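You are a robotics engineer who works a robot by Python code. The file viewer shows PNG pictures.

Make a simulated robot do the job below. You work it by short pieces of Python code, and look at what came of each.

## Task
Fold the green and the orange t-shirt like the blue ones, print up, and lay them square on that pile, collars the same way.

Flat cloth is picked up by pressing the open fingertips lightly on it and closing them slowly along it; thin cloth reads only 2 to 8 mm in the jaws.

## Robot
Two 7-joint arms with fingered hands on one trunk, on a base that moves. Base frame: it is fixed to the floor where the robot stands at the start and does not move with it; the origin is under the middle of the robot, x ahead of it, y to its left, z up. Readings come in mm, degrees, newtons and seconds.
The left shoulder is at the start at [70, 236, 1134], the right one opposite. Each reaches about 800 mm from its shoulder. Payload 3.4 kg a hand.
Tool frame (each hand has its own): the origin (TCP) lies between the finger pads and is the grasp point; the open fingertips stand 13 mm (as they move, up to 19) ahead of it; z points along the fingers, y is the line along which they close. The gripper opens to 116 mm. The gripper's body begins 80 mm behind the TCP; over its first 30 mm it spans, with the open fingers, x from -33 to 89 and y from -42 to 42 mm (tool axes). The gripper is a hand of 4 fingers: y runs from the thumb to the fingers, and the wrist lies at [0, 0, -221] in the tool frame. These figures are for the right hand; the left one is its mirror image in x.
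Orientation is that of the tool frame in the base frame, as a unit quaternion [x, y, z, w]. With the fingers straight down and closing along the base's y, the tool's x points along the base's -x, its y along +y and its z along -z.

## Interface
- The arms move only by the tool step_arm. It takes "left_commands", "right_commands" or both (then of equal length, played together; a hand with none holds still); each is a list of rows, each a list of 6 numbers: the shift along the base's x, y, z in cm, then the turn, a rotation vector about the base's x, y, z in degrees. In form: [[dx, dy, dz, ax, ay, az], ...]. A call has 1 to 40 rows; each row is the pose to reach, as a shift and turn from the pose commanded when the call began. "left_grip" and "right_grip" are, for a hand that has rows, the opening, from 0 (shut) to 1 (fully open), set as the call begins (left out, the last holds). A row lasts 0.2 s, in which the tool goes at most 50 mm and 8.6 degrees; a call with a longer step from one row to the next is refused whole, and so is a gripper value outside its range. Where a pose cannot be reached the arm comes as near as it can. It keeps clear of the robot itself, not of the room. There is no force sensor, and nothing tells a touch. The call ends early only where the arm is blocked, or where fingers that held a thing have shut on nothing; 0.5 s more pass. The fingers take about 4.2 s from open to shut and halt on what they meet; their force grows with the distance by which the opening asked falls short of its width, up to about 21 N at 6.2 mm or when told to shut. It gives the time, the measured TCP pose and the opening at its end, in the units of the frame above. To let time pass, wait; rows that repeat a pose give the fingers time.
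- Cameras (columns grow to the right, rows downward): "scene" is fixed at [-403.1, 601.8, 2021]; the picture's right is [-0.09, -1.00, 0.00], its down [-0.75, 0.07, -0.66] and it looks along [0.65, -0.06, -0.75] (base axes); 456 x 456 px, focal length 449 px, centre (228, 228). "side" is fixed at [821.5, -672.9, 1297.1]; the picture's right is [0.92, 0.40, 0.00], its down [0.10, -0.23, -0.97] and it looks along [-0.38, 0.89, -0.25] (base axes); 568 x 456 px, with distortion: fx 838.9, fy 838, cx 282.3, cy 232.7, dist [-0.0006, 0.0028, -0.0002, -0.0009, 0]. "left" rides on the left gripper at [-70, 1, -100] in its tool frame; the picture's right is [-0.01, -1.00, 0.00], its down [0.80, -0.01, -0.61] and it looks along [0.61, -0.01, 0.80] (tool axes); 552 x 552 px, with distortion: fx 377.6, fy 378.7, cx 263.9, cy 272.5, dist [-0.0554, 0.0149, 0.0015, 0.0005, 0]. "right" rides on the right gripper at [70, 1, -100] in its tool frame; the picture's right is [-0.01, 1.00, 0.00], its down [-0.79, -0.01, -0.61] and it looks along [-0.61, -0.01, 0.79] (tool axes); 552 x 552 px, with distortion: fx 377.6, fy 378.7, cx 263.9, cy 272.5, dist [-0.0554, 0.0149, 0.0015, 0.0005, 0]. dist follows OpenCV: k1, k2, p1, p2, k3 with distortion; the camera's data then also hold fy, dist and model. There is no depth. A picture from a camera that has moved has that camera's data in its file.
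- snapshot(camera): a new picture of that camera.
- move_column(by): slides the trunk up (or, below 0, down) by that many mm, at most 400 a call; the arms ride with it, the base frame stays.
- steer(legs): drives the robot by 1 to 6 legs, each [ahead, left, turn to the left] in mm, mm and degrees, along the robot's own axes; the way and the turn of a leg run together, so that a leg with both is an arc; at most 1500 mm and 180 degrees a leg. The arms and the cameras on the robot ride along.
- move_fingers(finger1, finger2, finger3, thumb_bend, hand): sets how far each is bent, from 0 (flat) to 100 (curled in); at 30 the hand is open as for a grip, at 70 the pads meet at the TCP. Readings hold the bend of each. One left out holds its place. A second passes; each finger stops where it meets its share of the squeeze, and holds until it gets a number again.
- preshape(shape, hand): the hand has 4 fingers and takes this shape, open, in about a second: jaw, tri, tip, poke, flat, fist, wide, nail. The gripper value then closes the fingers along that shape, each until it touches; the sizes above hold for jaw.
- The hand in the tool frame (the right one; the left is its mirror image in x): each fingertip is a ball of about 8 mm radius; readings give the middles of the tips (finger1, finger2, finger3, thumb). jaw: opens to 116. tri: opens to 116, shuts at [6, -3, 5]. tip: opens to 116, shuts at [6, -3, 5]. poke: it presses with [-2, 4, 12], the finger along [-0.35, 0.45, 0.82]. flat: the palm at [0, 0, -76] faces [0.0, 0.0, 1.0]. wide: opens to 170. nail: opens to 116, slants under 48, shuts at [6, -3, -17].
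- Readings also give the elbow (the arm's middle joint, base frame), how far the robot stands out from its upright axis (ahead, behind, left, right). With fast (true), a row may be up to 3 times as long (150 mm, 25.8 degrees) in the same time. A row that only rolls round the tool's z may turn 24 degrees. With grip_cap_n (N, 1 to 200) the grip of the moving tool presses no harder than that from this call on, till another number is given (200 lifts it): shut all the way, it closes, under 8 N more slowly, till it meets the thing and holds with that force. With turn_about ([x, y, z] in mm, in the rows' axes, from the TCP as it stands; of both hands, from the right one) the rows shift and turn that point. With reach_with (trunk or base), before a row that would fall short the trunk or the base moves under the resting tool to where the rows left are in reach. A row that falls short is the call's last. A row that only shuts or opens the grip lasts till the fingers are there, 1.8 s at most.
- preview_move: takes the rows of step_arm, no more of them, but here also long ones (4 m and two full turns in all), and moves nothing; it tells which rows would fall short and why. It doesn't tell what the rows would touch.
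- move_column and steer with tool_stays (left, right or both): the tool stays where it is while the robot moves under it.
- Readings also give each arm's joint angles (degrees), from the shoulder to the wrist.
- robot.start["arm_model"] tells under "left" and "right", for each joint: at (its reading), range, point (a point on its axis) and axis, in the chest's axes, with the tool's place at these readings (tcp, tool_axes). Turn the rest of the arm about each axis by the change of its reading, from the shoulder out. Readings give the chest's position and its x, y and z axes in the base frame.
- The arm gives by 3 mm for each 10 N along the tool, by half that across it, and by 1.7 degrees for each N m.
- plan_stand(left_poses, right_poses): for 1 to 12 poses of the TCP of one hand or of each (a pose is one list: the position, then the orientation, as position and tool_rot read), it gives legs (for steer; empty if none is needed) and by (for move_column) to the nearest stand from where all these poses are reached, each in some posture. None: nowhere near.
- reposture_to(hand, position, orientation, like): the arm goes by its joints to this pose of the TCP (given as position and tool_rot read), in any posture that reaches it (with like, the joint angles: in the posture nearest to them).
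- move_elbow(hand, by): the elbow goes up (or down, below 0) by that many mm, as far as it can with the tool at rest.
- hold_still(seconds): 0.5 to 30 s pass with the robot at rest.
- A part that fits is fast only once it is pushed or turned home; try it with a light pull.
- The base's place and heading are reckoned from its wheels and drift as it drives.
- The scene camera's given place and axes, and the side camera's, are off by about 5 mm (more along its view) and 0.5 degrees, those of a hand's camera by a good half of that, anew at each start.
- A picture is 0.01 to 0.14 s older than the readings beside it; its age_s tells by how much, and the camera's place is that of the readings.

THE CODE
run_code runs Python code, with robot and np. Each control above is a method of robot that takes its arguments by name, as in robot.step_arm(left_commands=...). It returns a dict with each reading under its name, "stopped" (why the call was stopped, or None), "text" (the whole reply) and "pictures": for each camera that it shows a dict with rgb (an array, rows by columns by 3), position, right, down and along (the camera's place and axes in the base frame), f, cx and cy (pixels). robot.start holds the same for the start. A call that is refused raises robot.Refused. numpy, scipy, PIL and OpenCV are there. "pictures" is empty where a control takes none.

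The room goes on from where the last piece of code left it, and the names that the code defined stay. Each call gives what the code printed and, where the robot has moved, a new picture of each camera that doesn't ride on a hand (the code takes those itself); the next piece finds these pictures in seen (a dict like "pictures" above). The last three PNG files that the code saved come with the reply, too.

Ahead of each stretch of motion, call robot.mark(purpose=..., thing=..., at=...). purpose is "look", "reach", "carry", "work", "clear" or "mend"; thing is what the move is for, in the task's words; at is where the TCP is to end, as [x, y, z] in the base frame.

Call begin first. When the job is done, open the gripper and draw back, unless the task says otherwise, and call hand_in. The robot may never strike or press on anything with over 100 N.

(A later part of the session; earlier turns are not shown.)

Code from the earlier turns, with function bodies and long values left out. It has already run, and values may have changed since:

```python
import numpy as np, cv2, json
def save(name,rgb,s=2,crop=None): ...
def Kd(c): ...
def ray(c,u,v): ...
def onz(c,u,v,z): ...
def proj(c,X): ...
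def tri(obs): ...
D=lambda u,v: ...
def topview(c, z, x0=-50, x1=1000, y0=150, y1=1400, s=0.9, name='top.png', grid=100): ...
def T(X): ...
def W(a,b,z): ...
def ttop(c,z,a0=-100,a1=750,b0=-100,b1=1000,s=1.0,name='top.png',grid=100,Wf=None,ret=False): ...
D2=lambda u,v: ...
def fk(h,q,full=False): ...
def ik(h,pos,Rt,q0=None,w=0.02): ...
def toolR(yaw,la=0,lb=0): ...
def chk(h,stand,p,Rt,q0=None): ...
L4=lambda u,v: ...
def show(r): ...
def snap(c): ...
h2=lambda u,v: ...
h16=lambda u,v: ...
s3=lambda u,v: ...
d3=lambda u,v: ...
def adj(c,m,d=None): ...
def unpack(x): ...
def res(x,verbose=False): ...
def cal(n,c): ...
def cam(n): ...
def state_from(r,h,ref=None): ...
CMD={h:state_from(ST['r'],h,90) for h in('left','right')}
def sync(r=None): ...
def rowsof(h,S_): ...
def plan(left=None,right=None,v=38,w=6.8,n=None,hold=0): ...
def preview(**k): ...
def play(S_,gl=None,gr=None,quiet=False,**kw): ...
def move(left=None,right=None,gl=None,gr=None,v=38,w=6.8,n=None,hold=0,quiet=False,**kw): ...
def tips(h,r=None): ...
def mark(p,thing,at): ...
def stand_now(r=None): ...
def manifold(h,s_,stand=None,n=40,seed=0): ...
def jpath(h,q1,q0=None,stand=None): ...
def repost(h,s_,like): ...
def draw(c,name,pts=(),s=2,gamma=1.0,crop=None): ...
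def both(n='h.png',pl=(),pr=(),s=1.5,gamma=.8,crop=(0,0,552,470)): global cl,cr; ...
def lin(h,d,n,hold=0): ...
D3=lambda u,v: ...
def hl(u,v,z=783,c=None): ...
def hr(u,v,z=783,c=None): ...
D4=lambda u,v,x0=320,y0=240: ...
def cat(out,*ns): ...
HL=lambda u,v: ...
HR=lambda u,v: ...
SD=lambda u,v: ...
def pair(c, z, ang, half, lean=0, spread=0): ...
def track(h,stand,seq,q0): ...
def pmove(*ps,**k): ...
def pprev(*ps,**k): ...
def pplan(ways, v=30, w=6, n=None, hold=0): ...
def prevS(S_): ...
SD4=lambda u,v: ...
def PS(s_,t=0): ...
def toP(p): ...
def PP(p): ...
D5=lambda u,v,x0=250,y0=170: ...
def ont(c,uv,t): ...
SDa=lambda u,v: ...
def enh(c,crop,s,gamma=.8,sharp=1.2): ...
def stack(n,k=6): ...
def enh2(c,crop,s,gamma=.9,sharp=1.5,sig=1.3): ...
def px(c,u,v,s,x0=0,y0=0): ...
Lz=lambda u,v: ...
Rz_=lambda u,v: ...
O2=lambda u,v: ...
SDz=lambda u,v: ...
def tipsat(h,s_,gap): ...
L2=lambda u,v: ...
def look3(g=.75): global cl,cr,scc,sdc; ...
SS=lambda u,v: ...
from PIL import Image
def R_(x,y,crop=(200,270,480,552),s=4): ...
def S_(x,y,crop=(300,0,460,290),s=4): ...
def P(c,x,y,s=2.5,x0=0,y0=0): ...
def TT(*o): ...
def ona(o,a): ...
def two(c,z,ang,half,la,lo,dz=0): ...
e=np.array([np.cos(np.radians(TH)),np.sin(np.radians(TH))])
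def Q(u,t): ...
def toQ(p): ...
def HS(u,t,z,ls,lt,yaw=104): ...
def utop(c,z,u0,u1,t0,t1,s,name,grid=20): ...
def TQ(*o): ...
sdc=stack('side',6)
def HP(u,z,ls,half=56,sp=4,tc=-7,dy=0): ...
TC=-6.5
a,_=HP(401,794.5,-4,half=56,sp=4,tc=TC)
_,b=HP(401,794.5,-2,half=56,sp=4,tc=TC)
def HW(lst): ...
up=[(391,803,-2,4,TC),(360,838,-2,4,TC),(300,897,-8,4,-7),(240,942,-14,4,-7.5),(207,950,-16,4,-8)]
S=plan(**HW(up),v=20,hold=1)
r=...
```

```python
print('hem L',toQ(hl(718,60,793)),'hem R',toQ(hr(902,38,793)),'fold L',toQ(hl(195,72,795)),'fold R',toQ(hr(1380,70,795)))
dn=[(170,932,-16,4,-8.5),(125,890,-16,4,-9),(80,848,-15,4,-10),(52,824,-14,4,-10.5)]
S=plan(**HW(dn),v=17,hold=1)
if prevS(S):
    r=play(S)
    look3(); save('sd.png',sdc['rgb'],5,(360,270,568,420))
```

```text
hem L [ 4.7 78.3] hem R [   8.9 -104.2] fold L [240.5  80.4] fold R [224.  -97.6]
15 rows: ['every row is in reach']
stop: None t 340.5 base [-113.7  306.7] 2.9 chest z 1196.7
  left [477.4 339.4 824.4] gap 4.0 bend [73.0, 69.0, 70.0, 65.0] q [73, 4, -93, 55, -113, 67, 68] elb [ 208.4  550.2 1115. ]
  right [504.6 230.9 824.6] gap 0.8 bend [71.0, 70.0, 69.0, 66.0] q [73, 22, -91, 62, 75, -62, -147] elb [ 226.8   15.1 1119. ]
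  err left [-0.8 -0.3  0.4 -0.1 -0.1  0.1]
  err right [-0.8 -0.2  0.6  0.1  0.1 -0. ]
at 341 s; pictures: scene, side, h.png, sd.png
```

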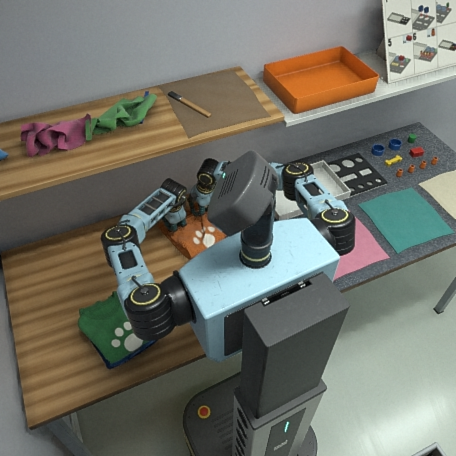

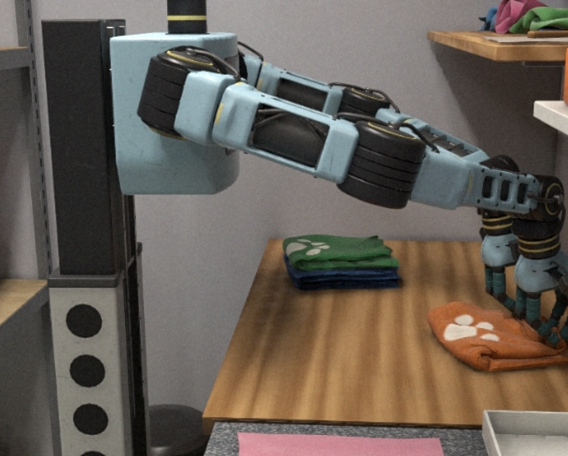

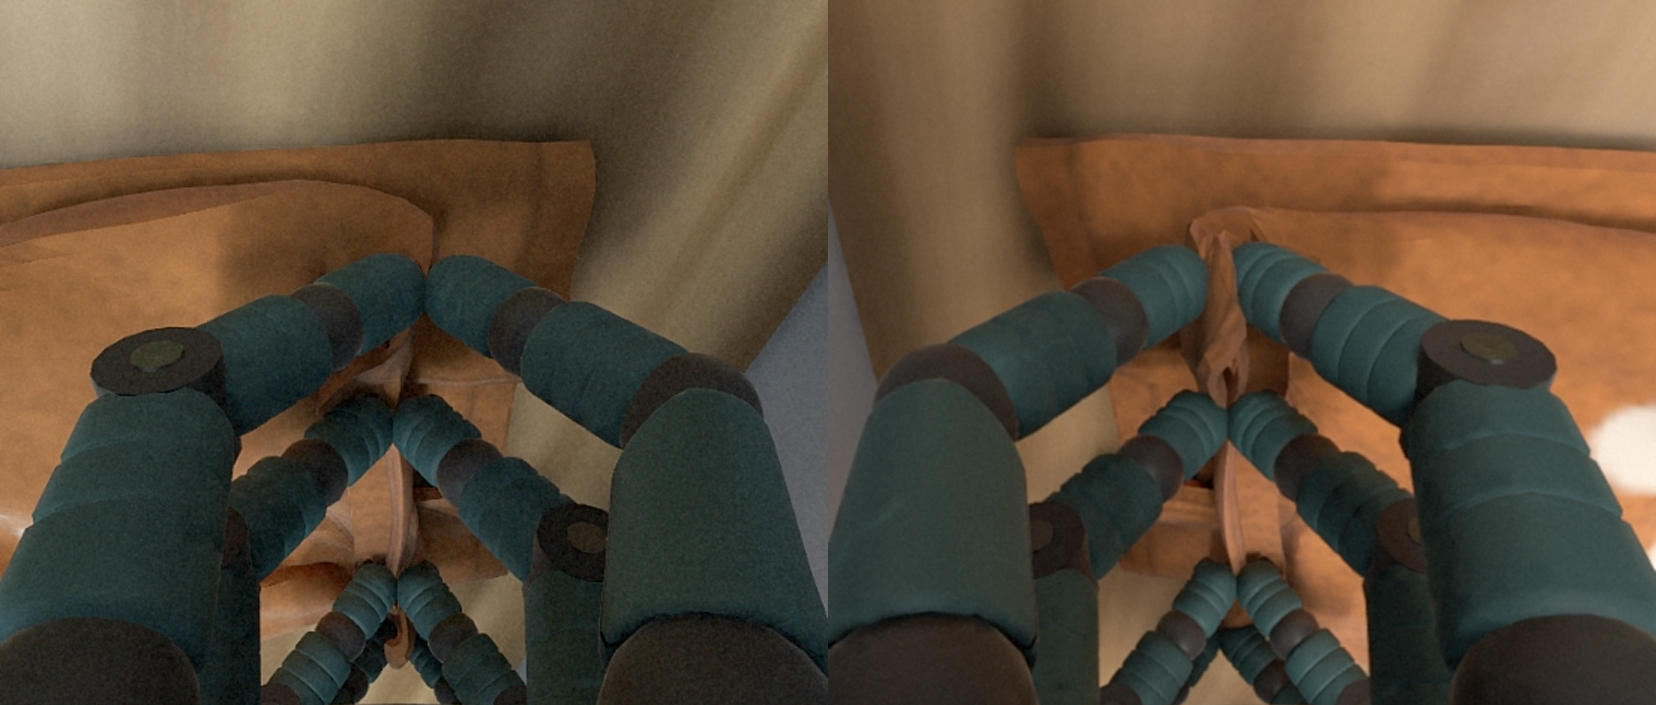

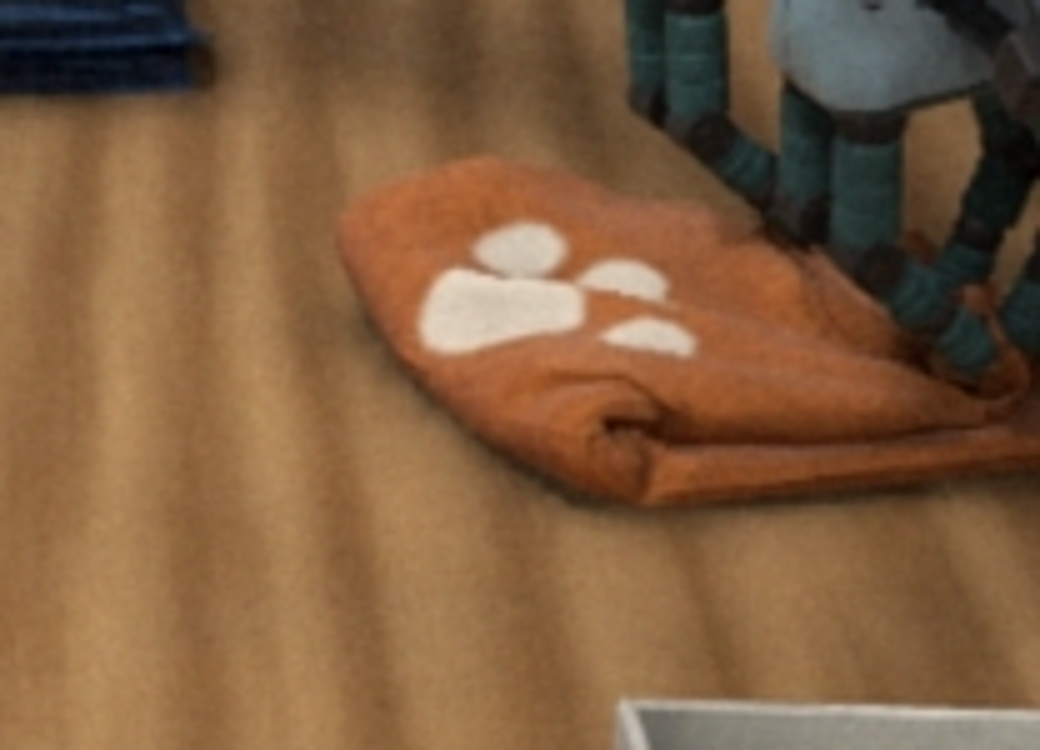

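```python
cl=stack('left',4); cr=stack('right',4); sdc=stack('side',8); scc=stack('scene',8)
print('hem L',toQ(hl(588,142,793)),'hem R',toQ(hr(1018,147,793)),'lowL',toQ(hl(100,162,793)),'lowR',toQ(hr(1600,148,793)))
for z in (805,815): print(z,'top L',[toQ(hl(x,y,z)).tolist() for x,y in[(430,215),(300,180),(150,195),(10,215)]],'top R',[toQ(hr(x,y,z)).tolist() for x,y in[(1200,220),(1300,210),(1450,213),(1640,230)]])
utop(scc,805,-30,280,-140,130,3,'a.png'); utop(sdc,800,-30,280,-140,130,3,'b.png'); cat('h.png','a.png','b.png')
```

```text
hem L [-0.  82.3] hem R [  -4.3 -103.4] lowL [105.3  84.7] lowR [ 117.3 -110.6]
805 top L [[41.4, 72.9], [67.9, 82.2], [95.7, 81.7], [120.3, 80.4]] top R [[42.9, -94.3], [63.7, -98.3], [91.9, -100.3], [125.0, -100.5]]
815 top L [[44.7, 77.2], [68.8, 85.6], [94.1, 85.2], [116.4, 84.1]] top R [[45.8, -98.7], [64.8, -102.3], [90.5, -104.1], [120.5, -104.4]]
at 341 s; pictures: h.png
```

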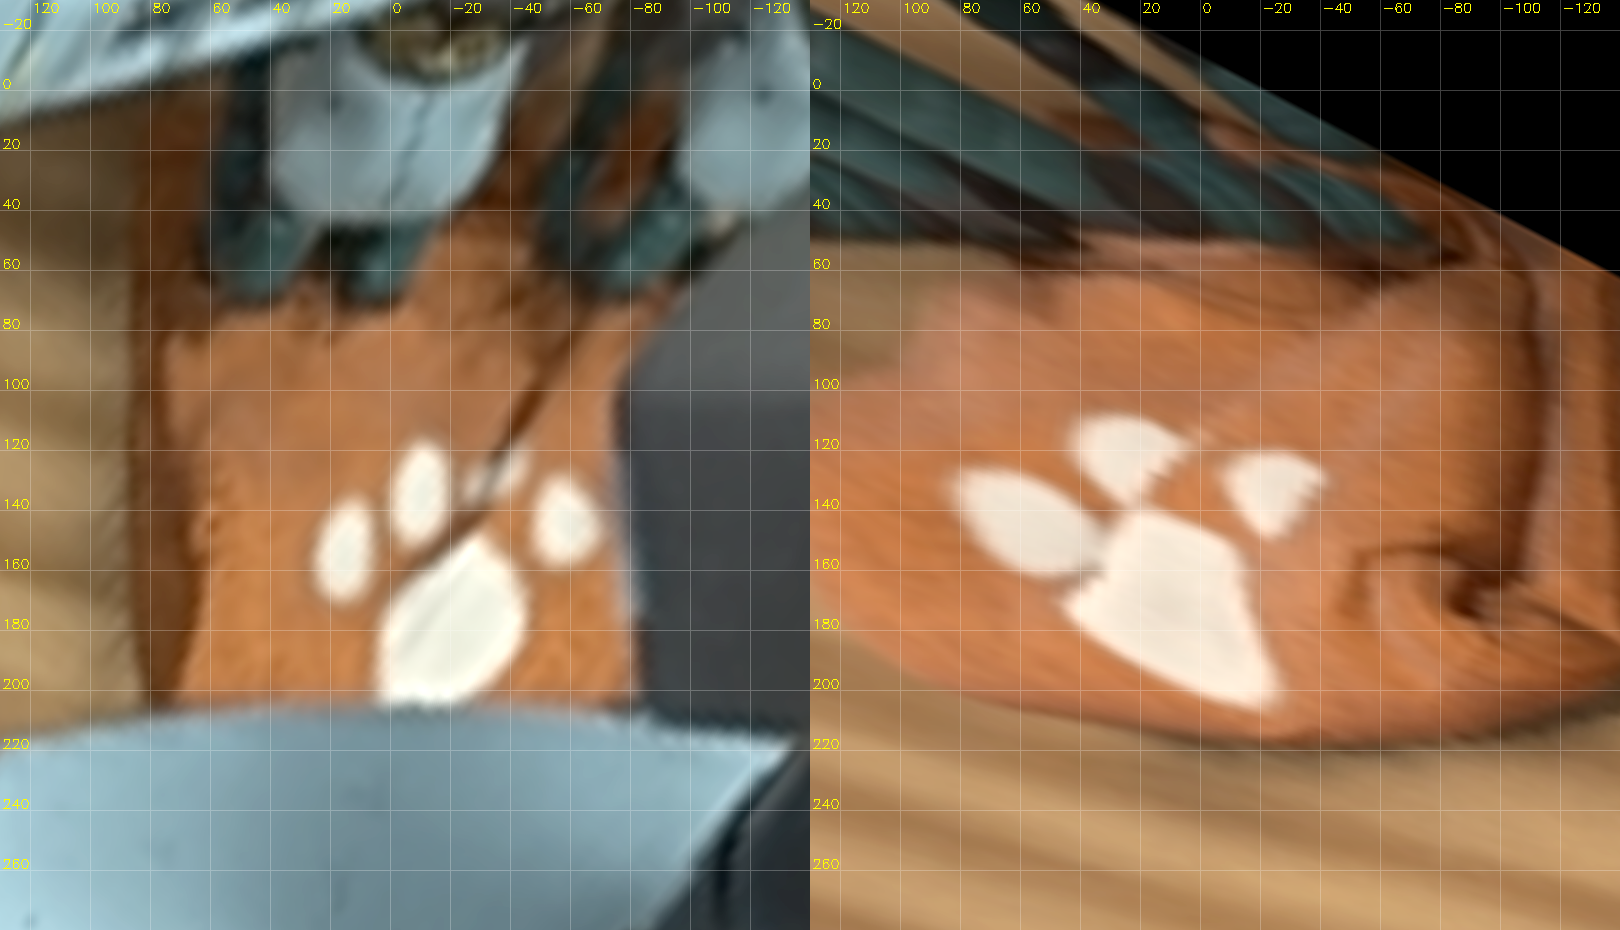

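```python
S0=plan(**HW([(46,821,-14,4,-10.5),(36,822,-15,4,-10.5)]),n=5,hold=1)
ok=prevS(S0)
keep={h:CMD[h].copy() for h in CMD}
st=[(18,822,-18,4,-10.5),(2,823,-21,4,-10.5),(2,845,-21,4,-10.5),(90,900,-14,4,-10.5)]
S1=plan(**HW([(46,821,-14,4,-10.5),(36,822,-15,4,-10.5)]+st),v=15); ok=prevS(S1) and ok
if ok:
    r=play(S0,gl=24,gr=24,quiet=True)
    r=play(plan(**HW(st),v=15,hold=1))
    cl=stack('left',4); cr=stack('right',4); sdc=stack('side',8)
    Image.fromarray(enh2(cl,(0,0,552,470),2,gamma=.8)).save('a.png')
    Image.fromarray(enh2(cr,(0,0,552,470),2,gamma=.9)).save('b.png')
    Image.fromarray(enh2(sdc,(400,280,568,390),7,gamma=.9)).save('c.png')
```

```text
6 rows: ['every row is in reach']
14 rows: ['every row is in reach']
stop: None t 345.9 base [-113.7  306.7] 2.9 chest z 1196.2
  left [441.4 330.5 900.6] gap 23.8 bend [62.0, 62.0, 62.0, 62.0] q [80, 11, -91, 75, -112, 77, 78] elb [ 214.   585.3 1149. ]
  right [467.5 220.5 900.9] gap 25.9 bend [62.0, 62.0, 62.0, 61.0] q [80, 33, -90, 84, 75, -71, -138] elb [ 217.7  -36.7 1153. ]
  err left [ 0.  -0.   0.6  0.2 -0.3 -0.2]
  err right [-1.  -1.4  0.9  0.  -0.2  0.1]
at 346 s; pictures: scene, side, a.png, b.png, c.png
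```

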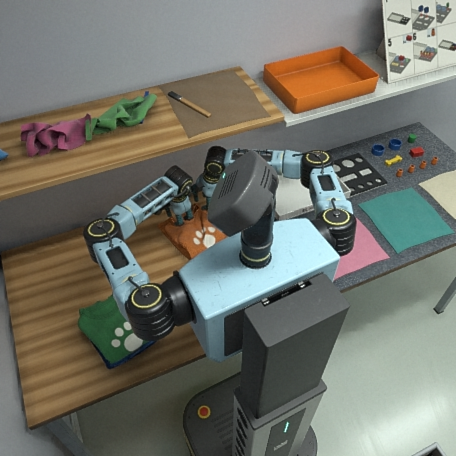

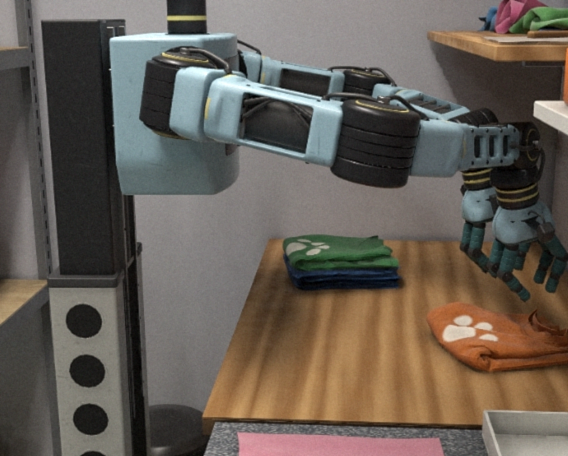

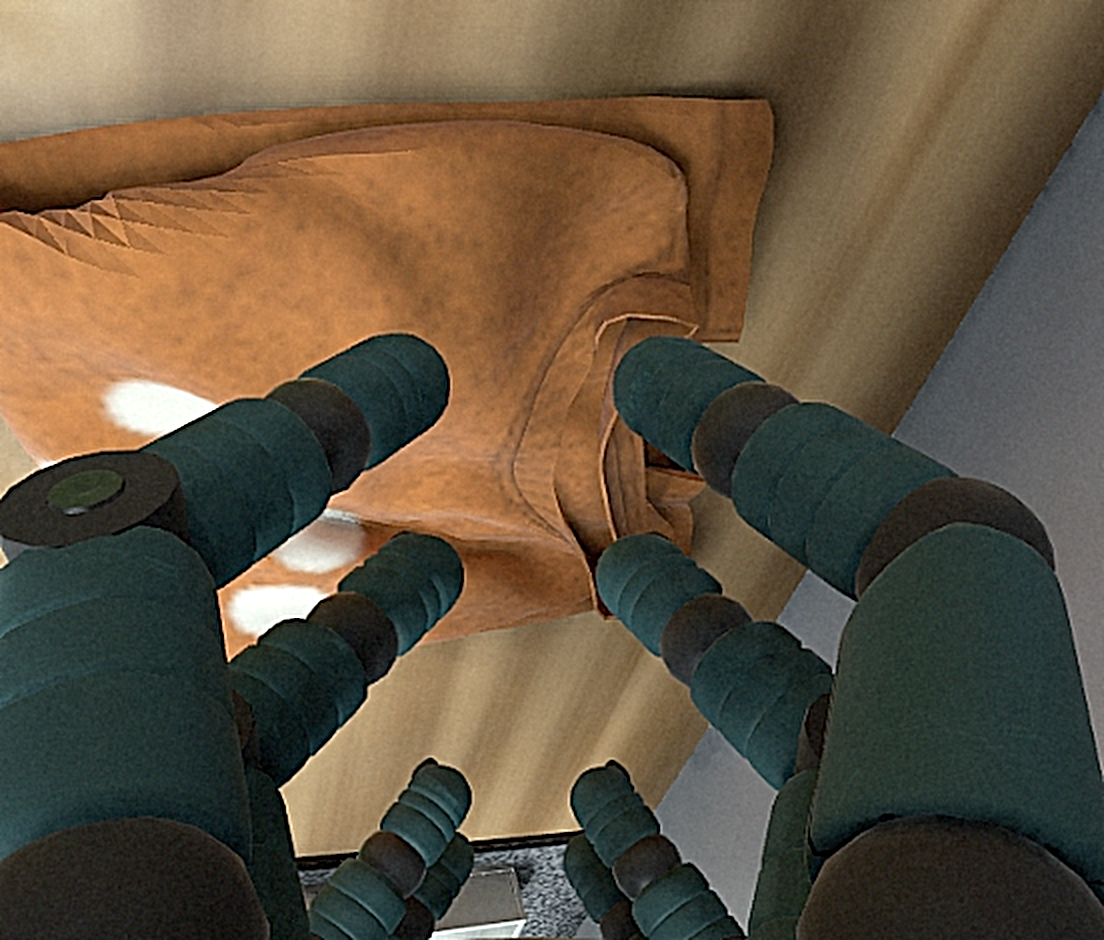

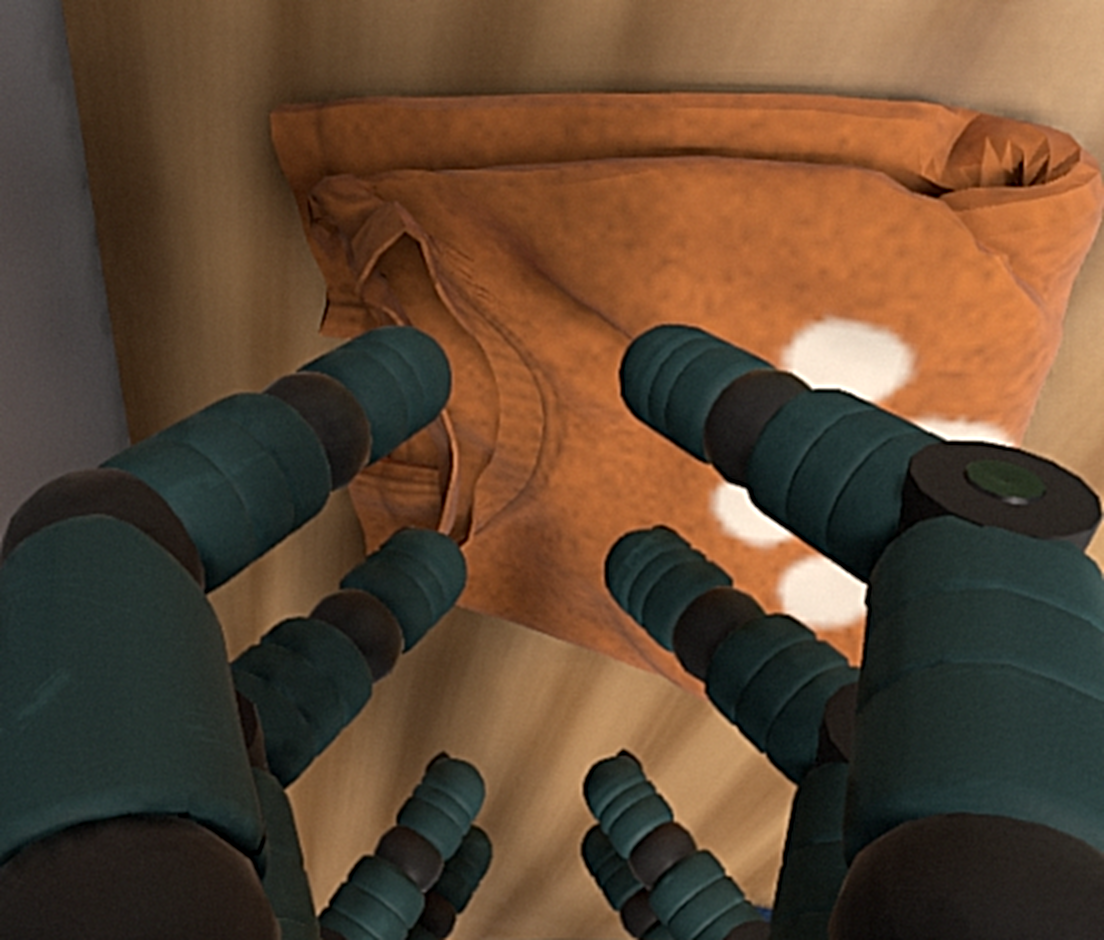

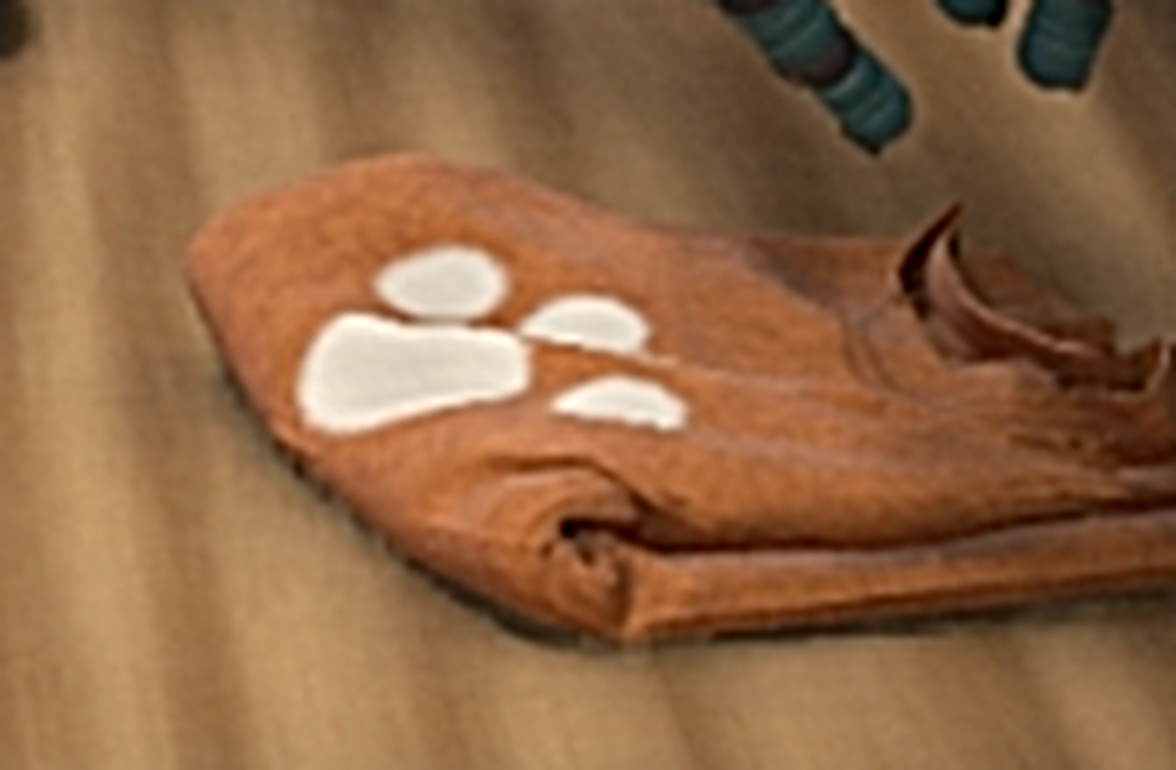

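```python
scc=stack('scene',8)
SD=lambda x,y:P(sdc,x,y,7,400,280)
print('toe R',TQ(P(cr,847,362,2),P(cl,280,612,2)),TQ(P(cr,847,362,2),SD(620,405)))
print('toe L',TQ(P(cr,830,592,2),SD(440,283)),TQ(P(cl,160,408,2),SD(440,283)))
print('collar tip L',TQ(P(cl,697,332,2),SD(960,205)))
print('collar tip R',TQ(P(cr,398,203,2),SD(1170,343)))
print('corner fold R',TQ(P(cr,940,105,2),SD(628,640)), 'hole',TQ(P(cr,945,195,2),SD(565,525)))
utop(cl,795,-30,260,-130,110,3,'a.png'); utop(cr,795,-30,260,-130,110,3,'b.png'); cat('h.png','a.png','b.png')
```

```text
toe R ([148.6, -55.8], np.float64(810.9), array([1.1, 0.9])) ([149.5, -56.0], np.float64(812.4), array([1.6, 0.5]))
toe L ([162.6, 17.6], np.float64(814.6), array([1.3, 0.4])) ([161.8, 22.6], np.float64(813.4), array([1.3, 0.4]))
collar tip L ([25.6, 33.2], np.float64(820.4), array([4.1, 1.4]))
collar tip R ([44.0, -93.8], np.float64(833.6), array([3.9, 1.1]))
corner fold R ([163.5, -105.0], np.float64(778.1), array([7.9, 2.6])) hole ([168.8, -88.1], np.float64(796.3), array([14.6,  4.6]))
at 346 s; pictures: h.png
```

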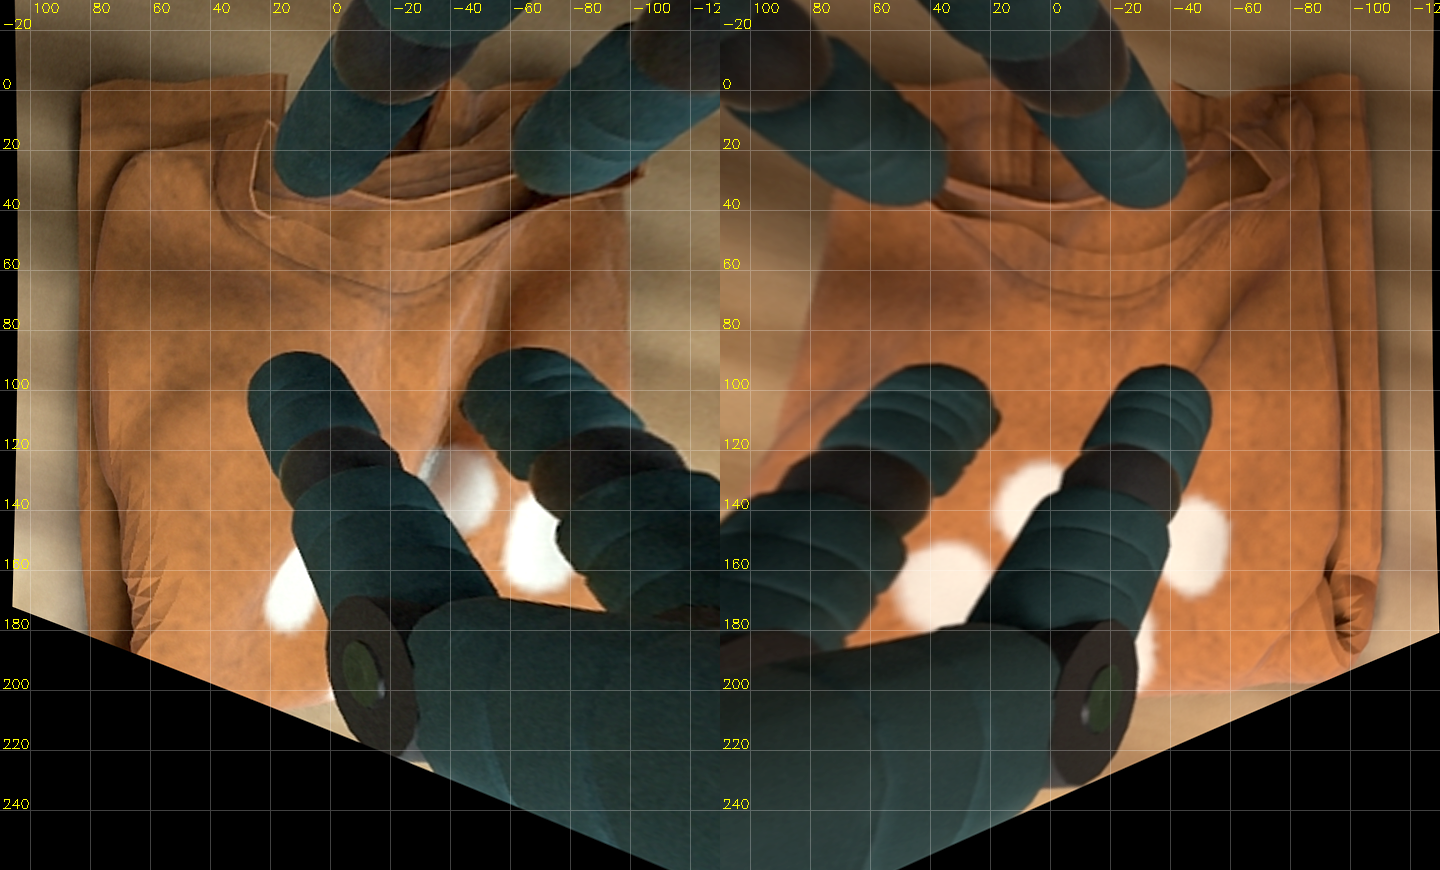

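```python
a,b=HP(196,850,-12,half=57,sp=3,tc=-11)
mark('reach','folded orange t-shirt',b[:3])
S=plan(left=[a],right=[b],v=26,hold=1)
if prevS(S):
    r=play(S,gl=42,gr=42)
    cl=stack('left',4); cr=stack('right',4)
    both()
    utop(cl,797,100,260,-130,110,3.3,'a.png'); utop(cr,797,100,260,-130,110,3.3,'b.png'); cat('c.png','a.png','b.png')
```

```text
7 rows: ['every row is in reach']
stop: None t 347.9 base [-113.7  306.7] 2.9 chest z 1195.7
  left [338.3 305.1 850.4] gap 41.8 bend [55.0, 56.0, 56.0, 56.0] q [76, 13, -97, 94, -117, 78, 96] elb [ 206.4  594.2 1125. ]
  right [365.2 193.3 850.9] gap 43.2 bend [56.0, 56.0, 56.0, 55.0] q [75, 46, -96, 108, 66, -69, -124] elb [ 181.4  -91.  1139. ]
  err left [-0.1 -0.4  0.4  0.2  0.1  0.1]
  err right [-0.8 -1.5  0.9 -0.1 -0.1  0. ]
at 348 s; pictures: scene, side, h.png, c.png
```

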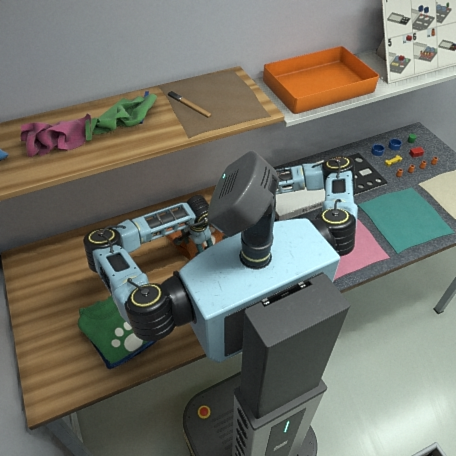

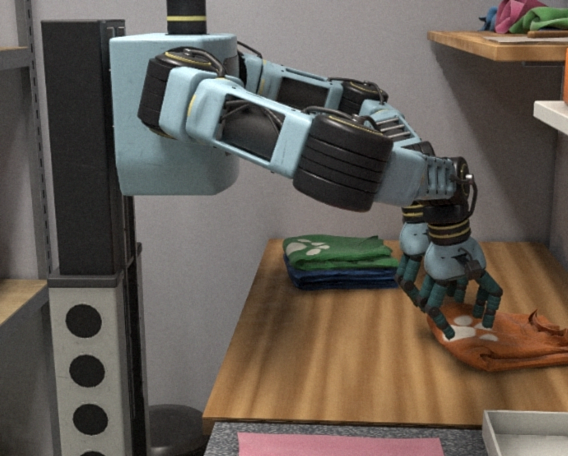

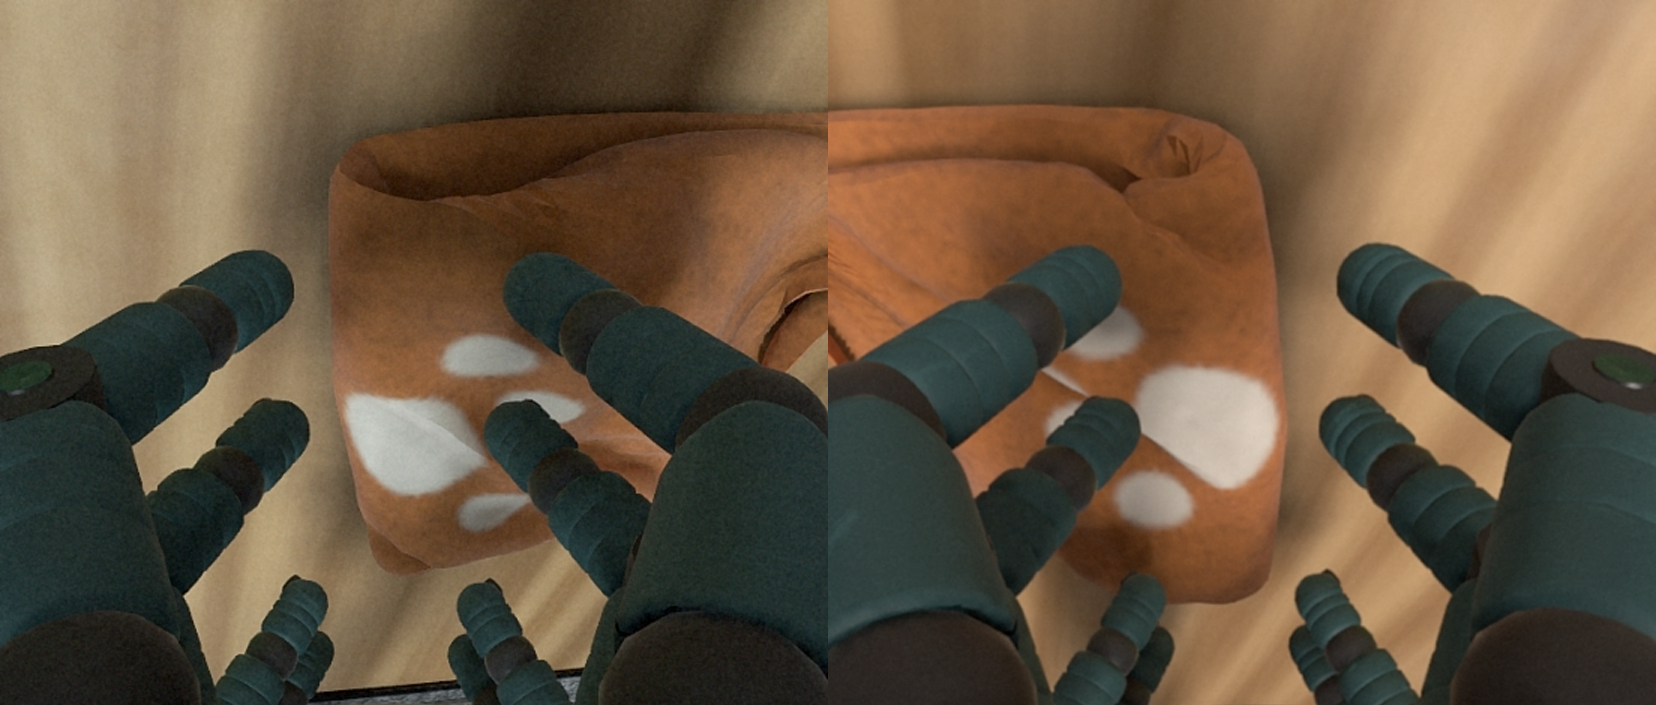

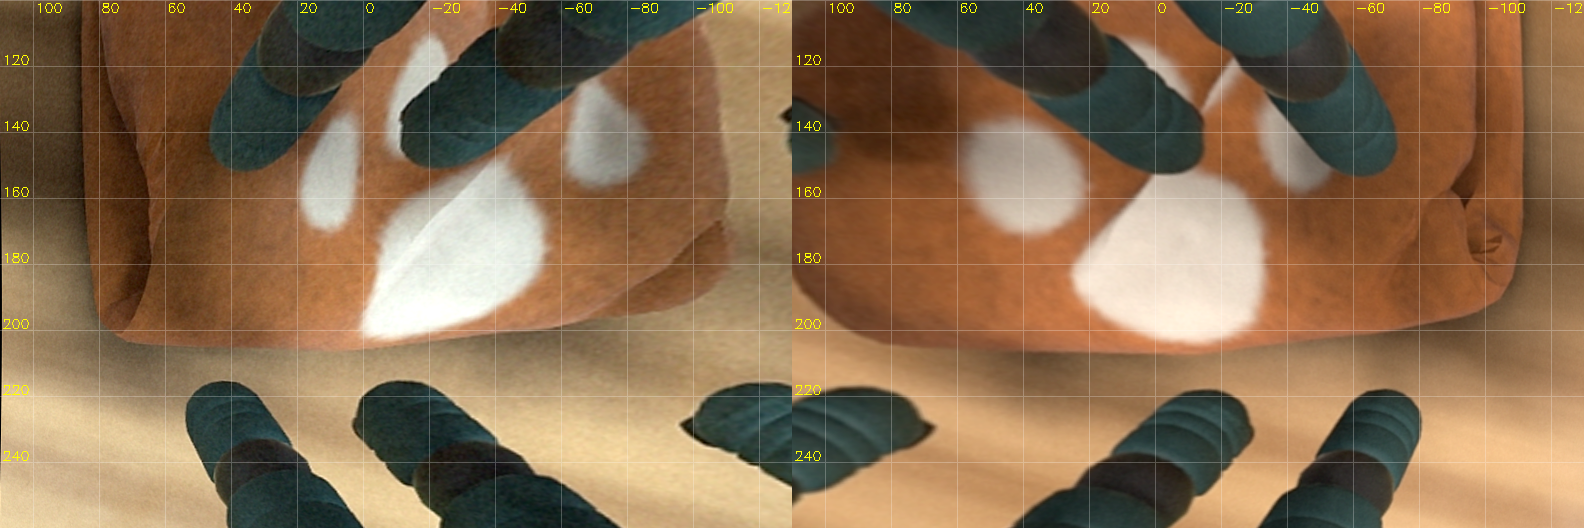

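```python
a,b=HP(189,800,-12,half=57,sp=3,tc=-12.5)
S=plan(left=[a],right=[b],v=14)
if prevS(S):
    r=play(S); print([(toQ(p).tolist(),float(p[2])) for p in tips('left')],[(toQ(p).tolist(),float(p[2])) for p in tips('right')])
    a,b=HP(178,798,-14,half=57,sp=3,tc=-12.5)
    r=play(plan(left=[a],right=[b],n=6,hold=3),gl=0,gr=0)
    look3(); save('sd.png',sdc['rgb'],5,(360,270,568,420))
```

```text
5 rows: ['every row is in reach']
stop: None t 350.1 base [-113.7  306.7] 2.9 chest z 1195.7
  left [344.6 305.3 800.8] gap 41.8 bend [56.0, 56.0, 56.0, 56.0] q [71, 11, -100, 86, -121, 73, 94] elb [ 201.6  583.1 1102. ]
  right [373.  194.  800.5] gap 40.8 bend [56.0, 56.0, 56.0, 57.0] q [70, 42, -98, 101, 62, -63, -125] elb [ 185.   -77.4 1117. ]
  err left [-1.  -0.3  0.8  0.2  0.1  0.1]
  err right [-0.2 -1.1  0.5 -0.1 -0.1  0. ]
[([217.4, 62.8], 788.6), ([217.9, 24.4], 792.0), ([160.6, 25.7], 802.8), ([159.8, 63.3], 800.2)] [([216.7, -88.7], 789.0), ([216.5, -51.8], 792.0), ([160.3, -52.0], 802.5), ([159.8, -89.6], 800.5)]
stop: None t 352.5 base [-113.7  306.7] 2.9 chest z 1195.7
  left [355.7 307.  800.1] gap 5.0 bend [69.0, 68.0, 69.0, 68.0] q [71, 10, -101, 85, -123, 73, 94] elb [ 201.9  580.9 1103. ]
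  right [383.7 196.2 799.8] gap 2.4 bend [67.0, 63.0, 72.0, 70.0] q [70, 42, -98, 100, 60, -62, -125] elb [ 185.9  -74.5 1116. ]
  err left [-0.5 -1.4  2.1  0.1 -0.2 -0.2]
  err right [-0.1 -1.5  1.8  0.1 -0.1 -0. ]
at 353 s; pictures: scene, side, h.png, sd.png
```

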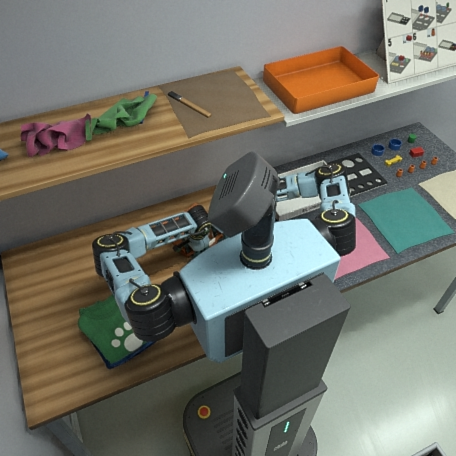

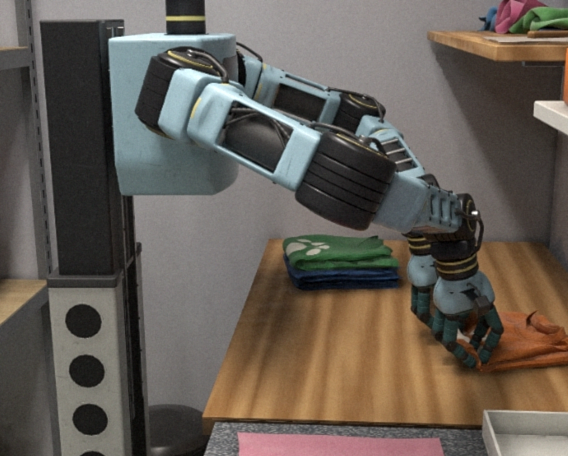

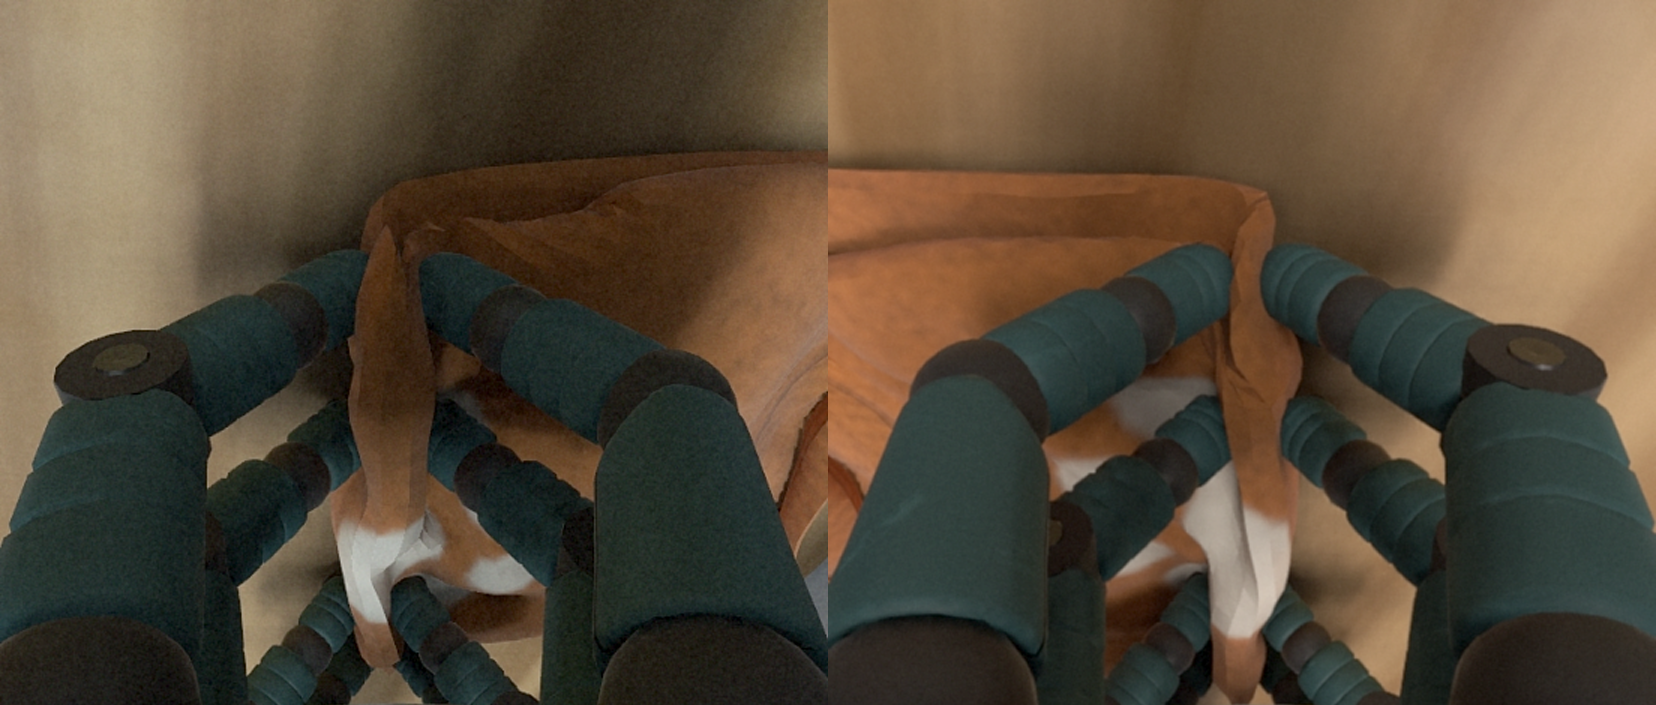

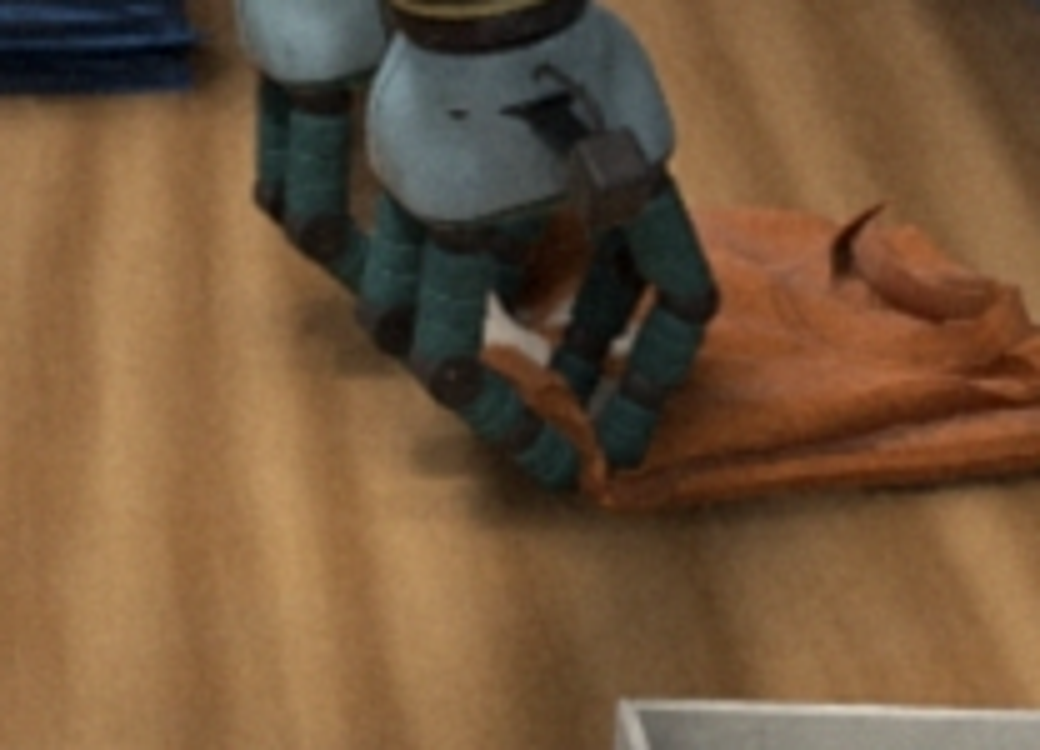

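```python
c0=Q(178,-12.5)
ways=[(*c0,798,194,57,14,3),(*(c0+2*e),808,194,57,14,3),(*(c0-2*e),880,194,57,14,3),(315,280,970,192,57,14,3),(290,335,1072,188,57,13,3)]
print(np.round(PS(184,-2.5),1))
mark('carry','folded orange t-shirt',(*PS(35,-60)[:2],880))
S=pplan(ways,v=24,hold=2)
if prevS(S):
    r=play(S)
    look3(); save('sd.png',sdc['rgb'],4,(280,100,568,380))
```

```text
[255.8 634.6]
17 rows: ['every row is in reach']
stop: None t 356.9 base [-113.7  306.7] 2.9 chest z 1197.2
  left [ 282.1  391.6 1072.5] gap 5.4 bend [69.0, 68.0, 69.0, 68.0] q [94, 34, -76, 122, -92, 100, 92] elb [ 179.3  688.9 1221. ]
  right [ 297.5  278.1 1072.4] gap 2.9 bend [67.0, 64.0, 72.0, 71.0] q [97, 33, -79, 119, 89, -95, -100] elb [ 218.  -39. 1231.]
  err left [-0.   0.2  0.5  0.1  0.1 -0.2]
  err right [-0.5 -0.4  0.4  0.1 -0.1  0.1]
at 357 s; pictures: scene, side, h.png, sd.png
```

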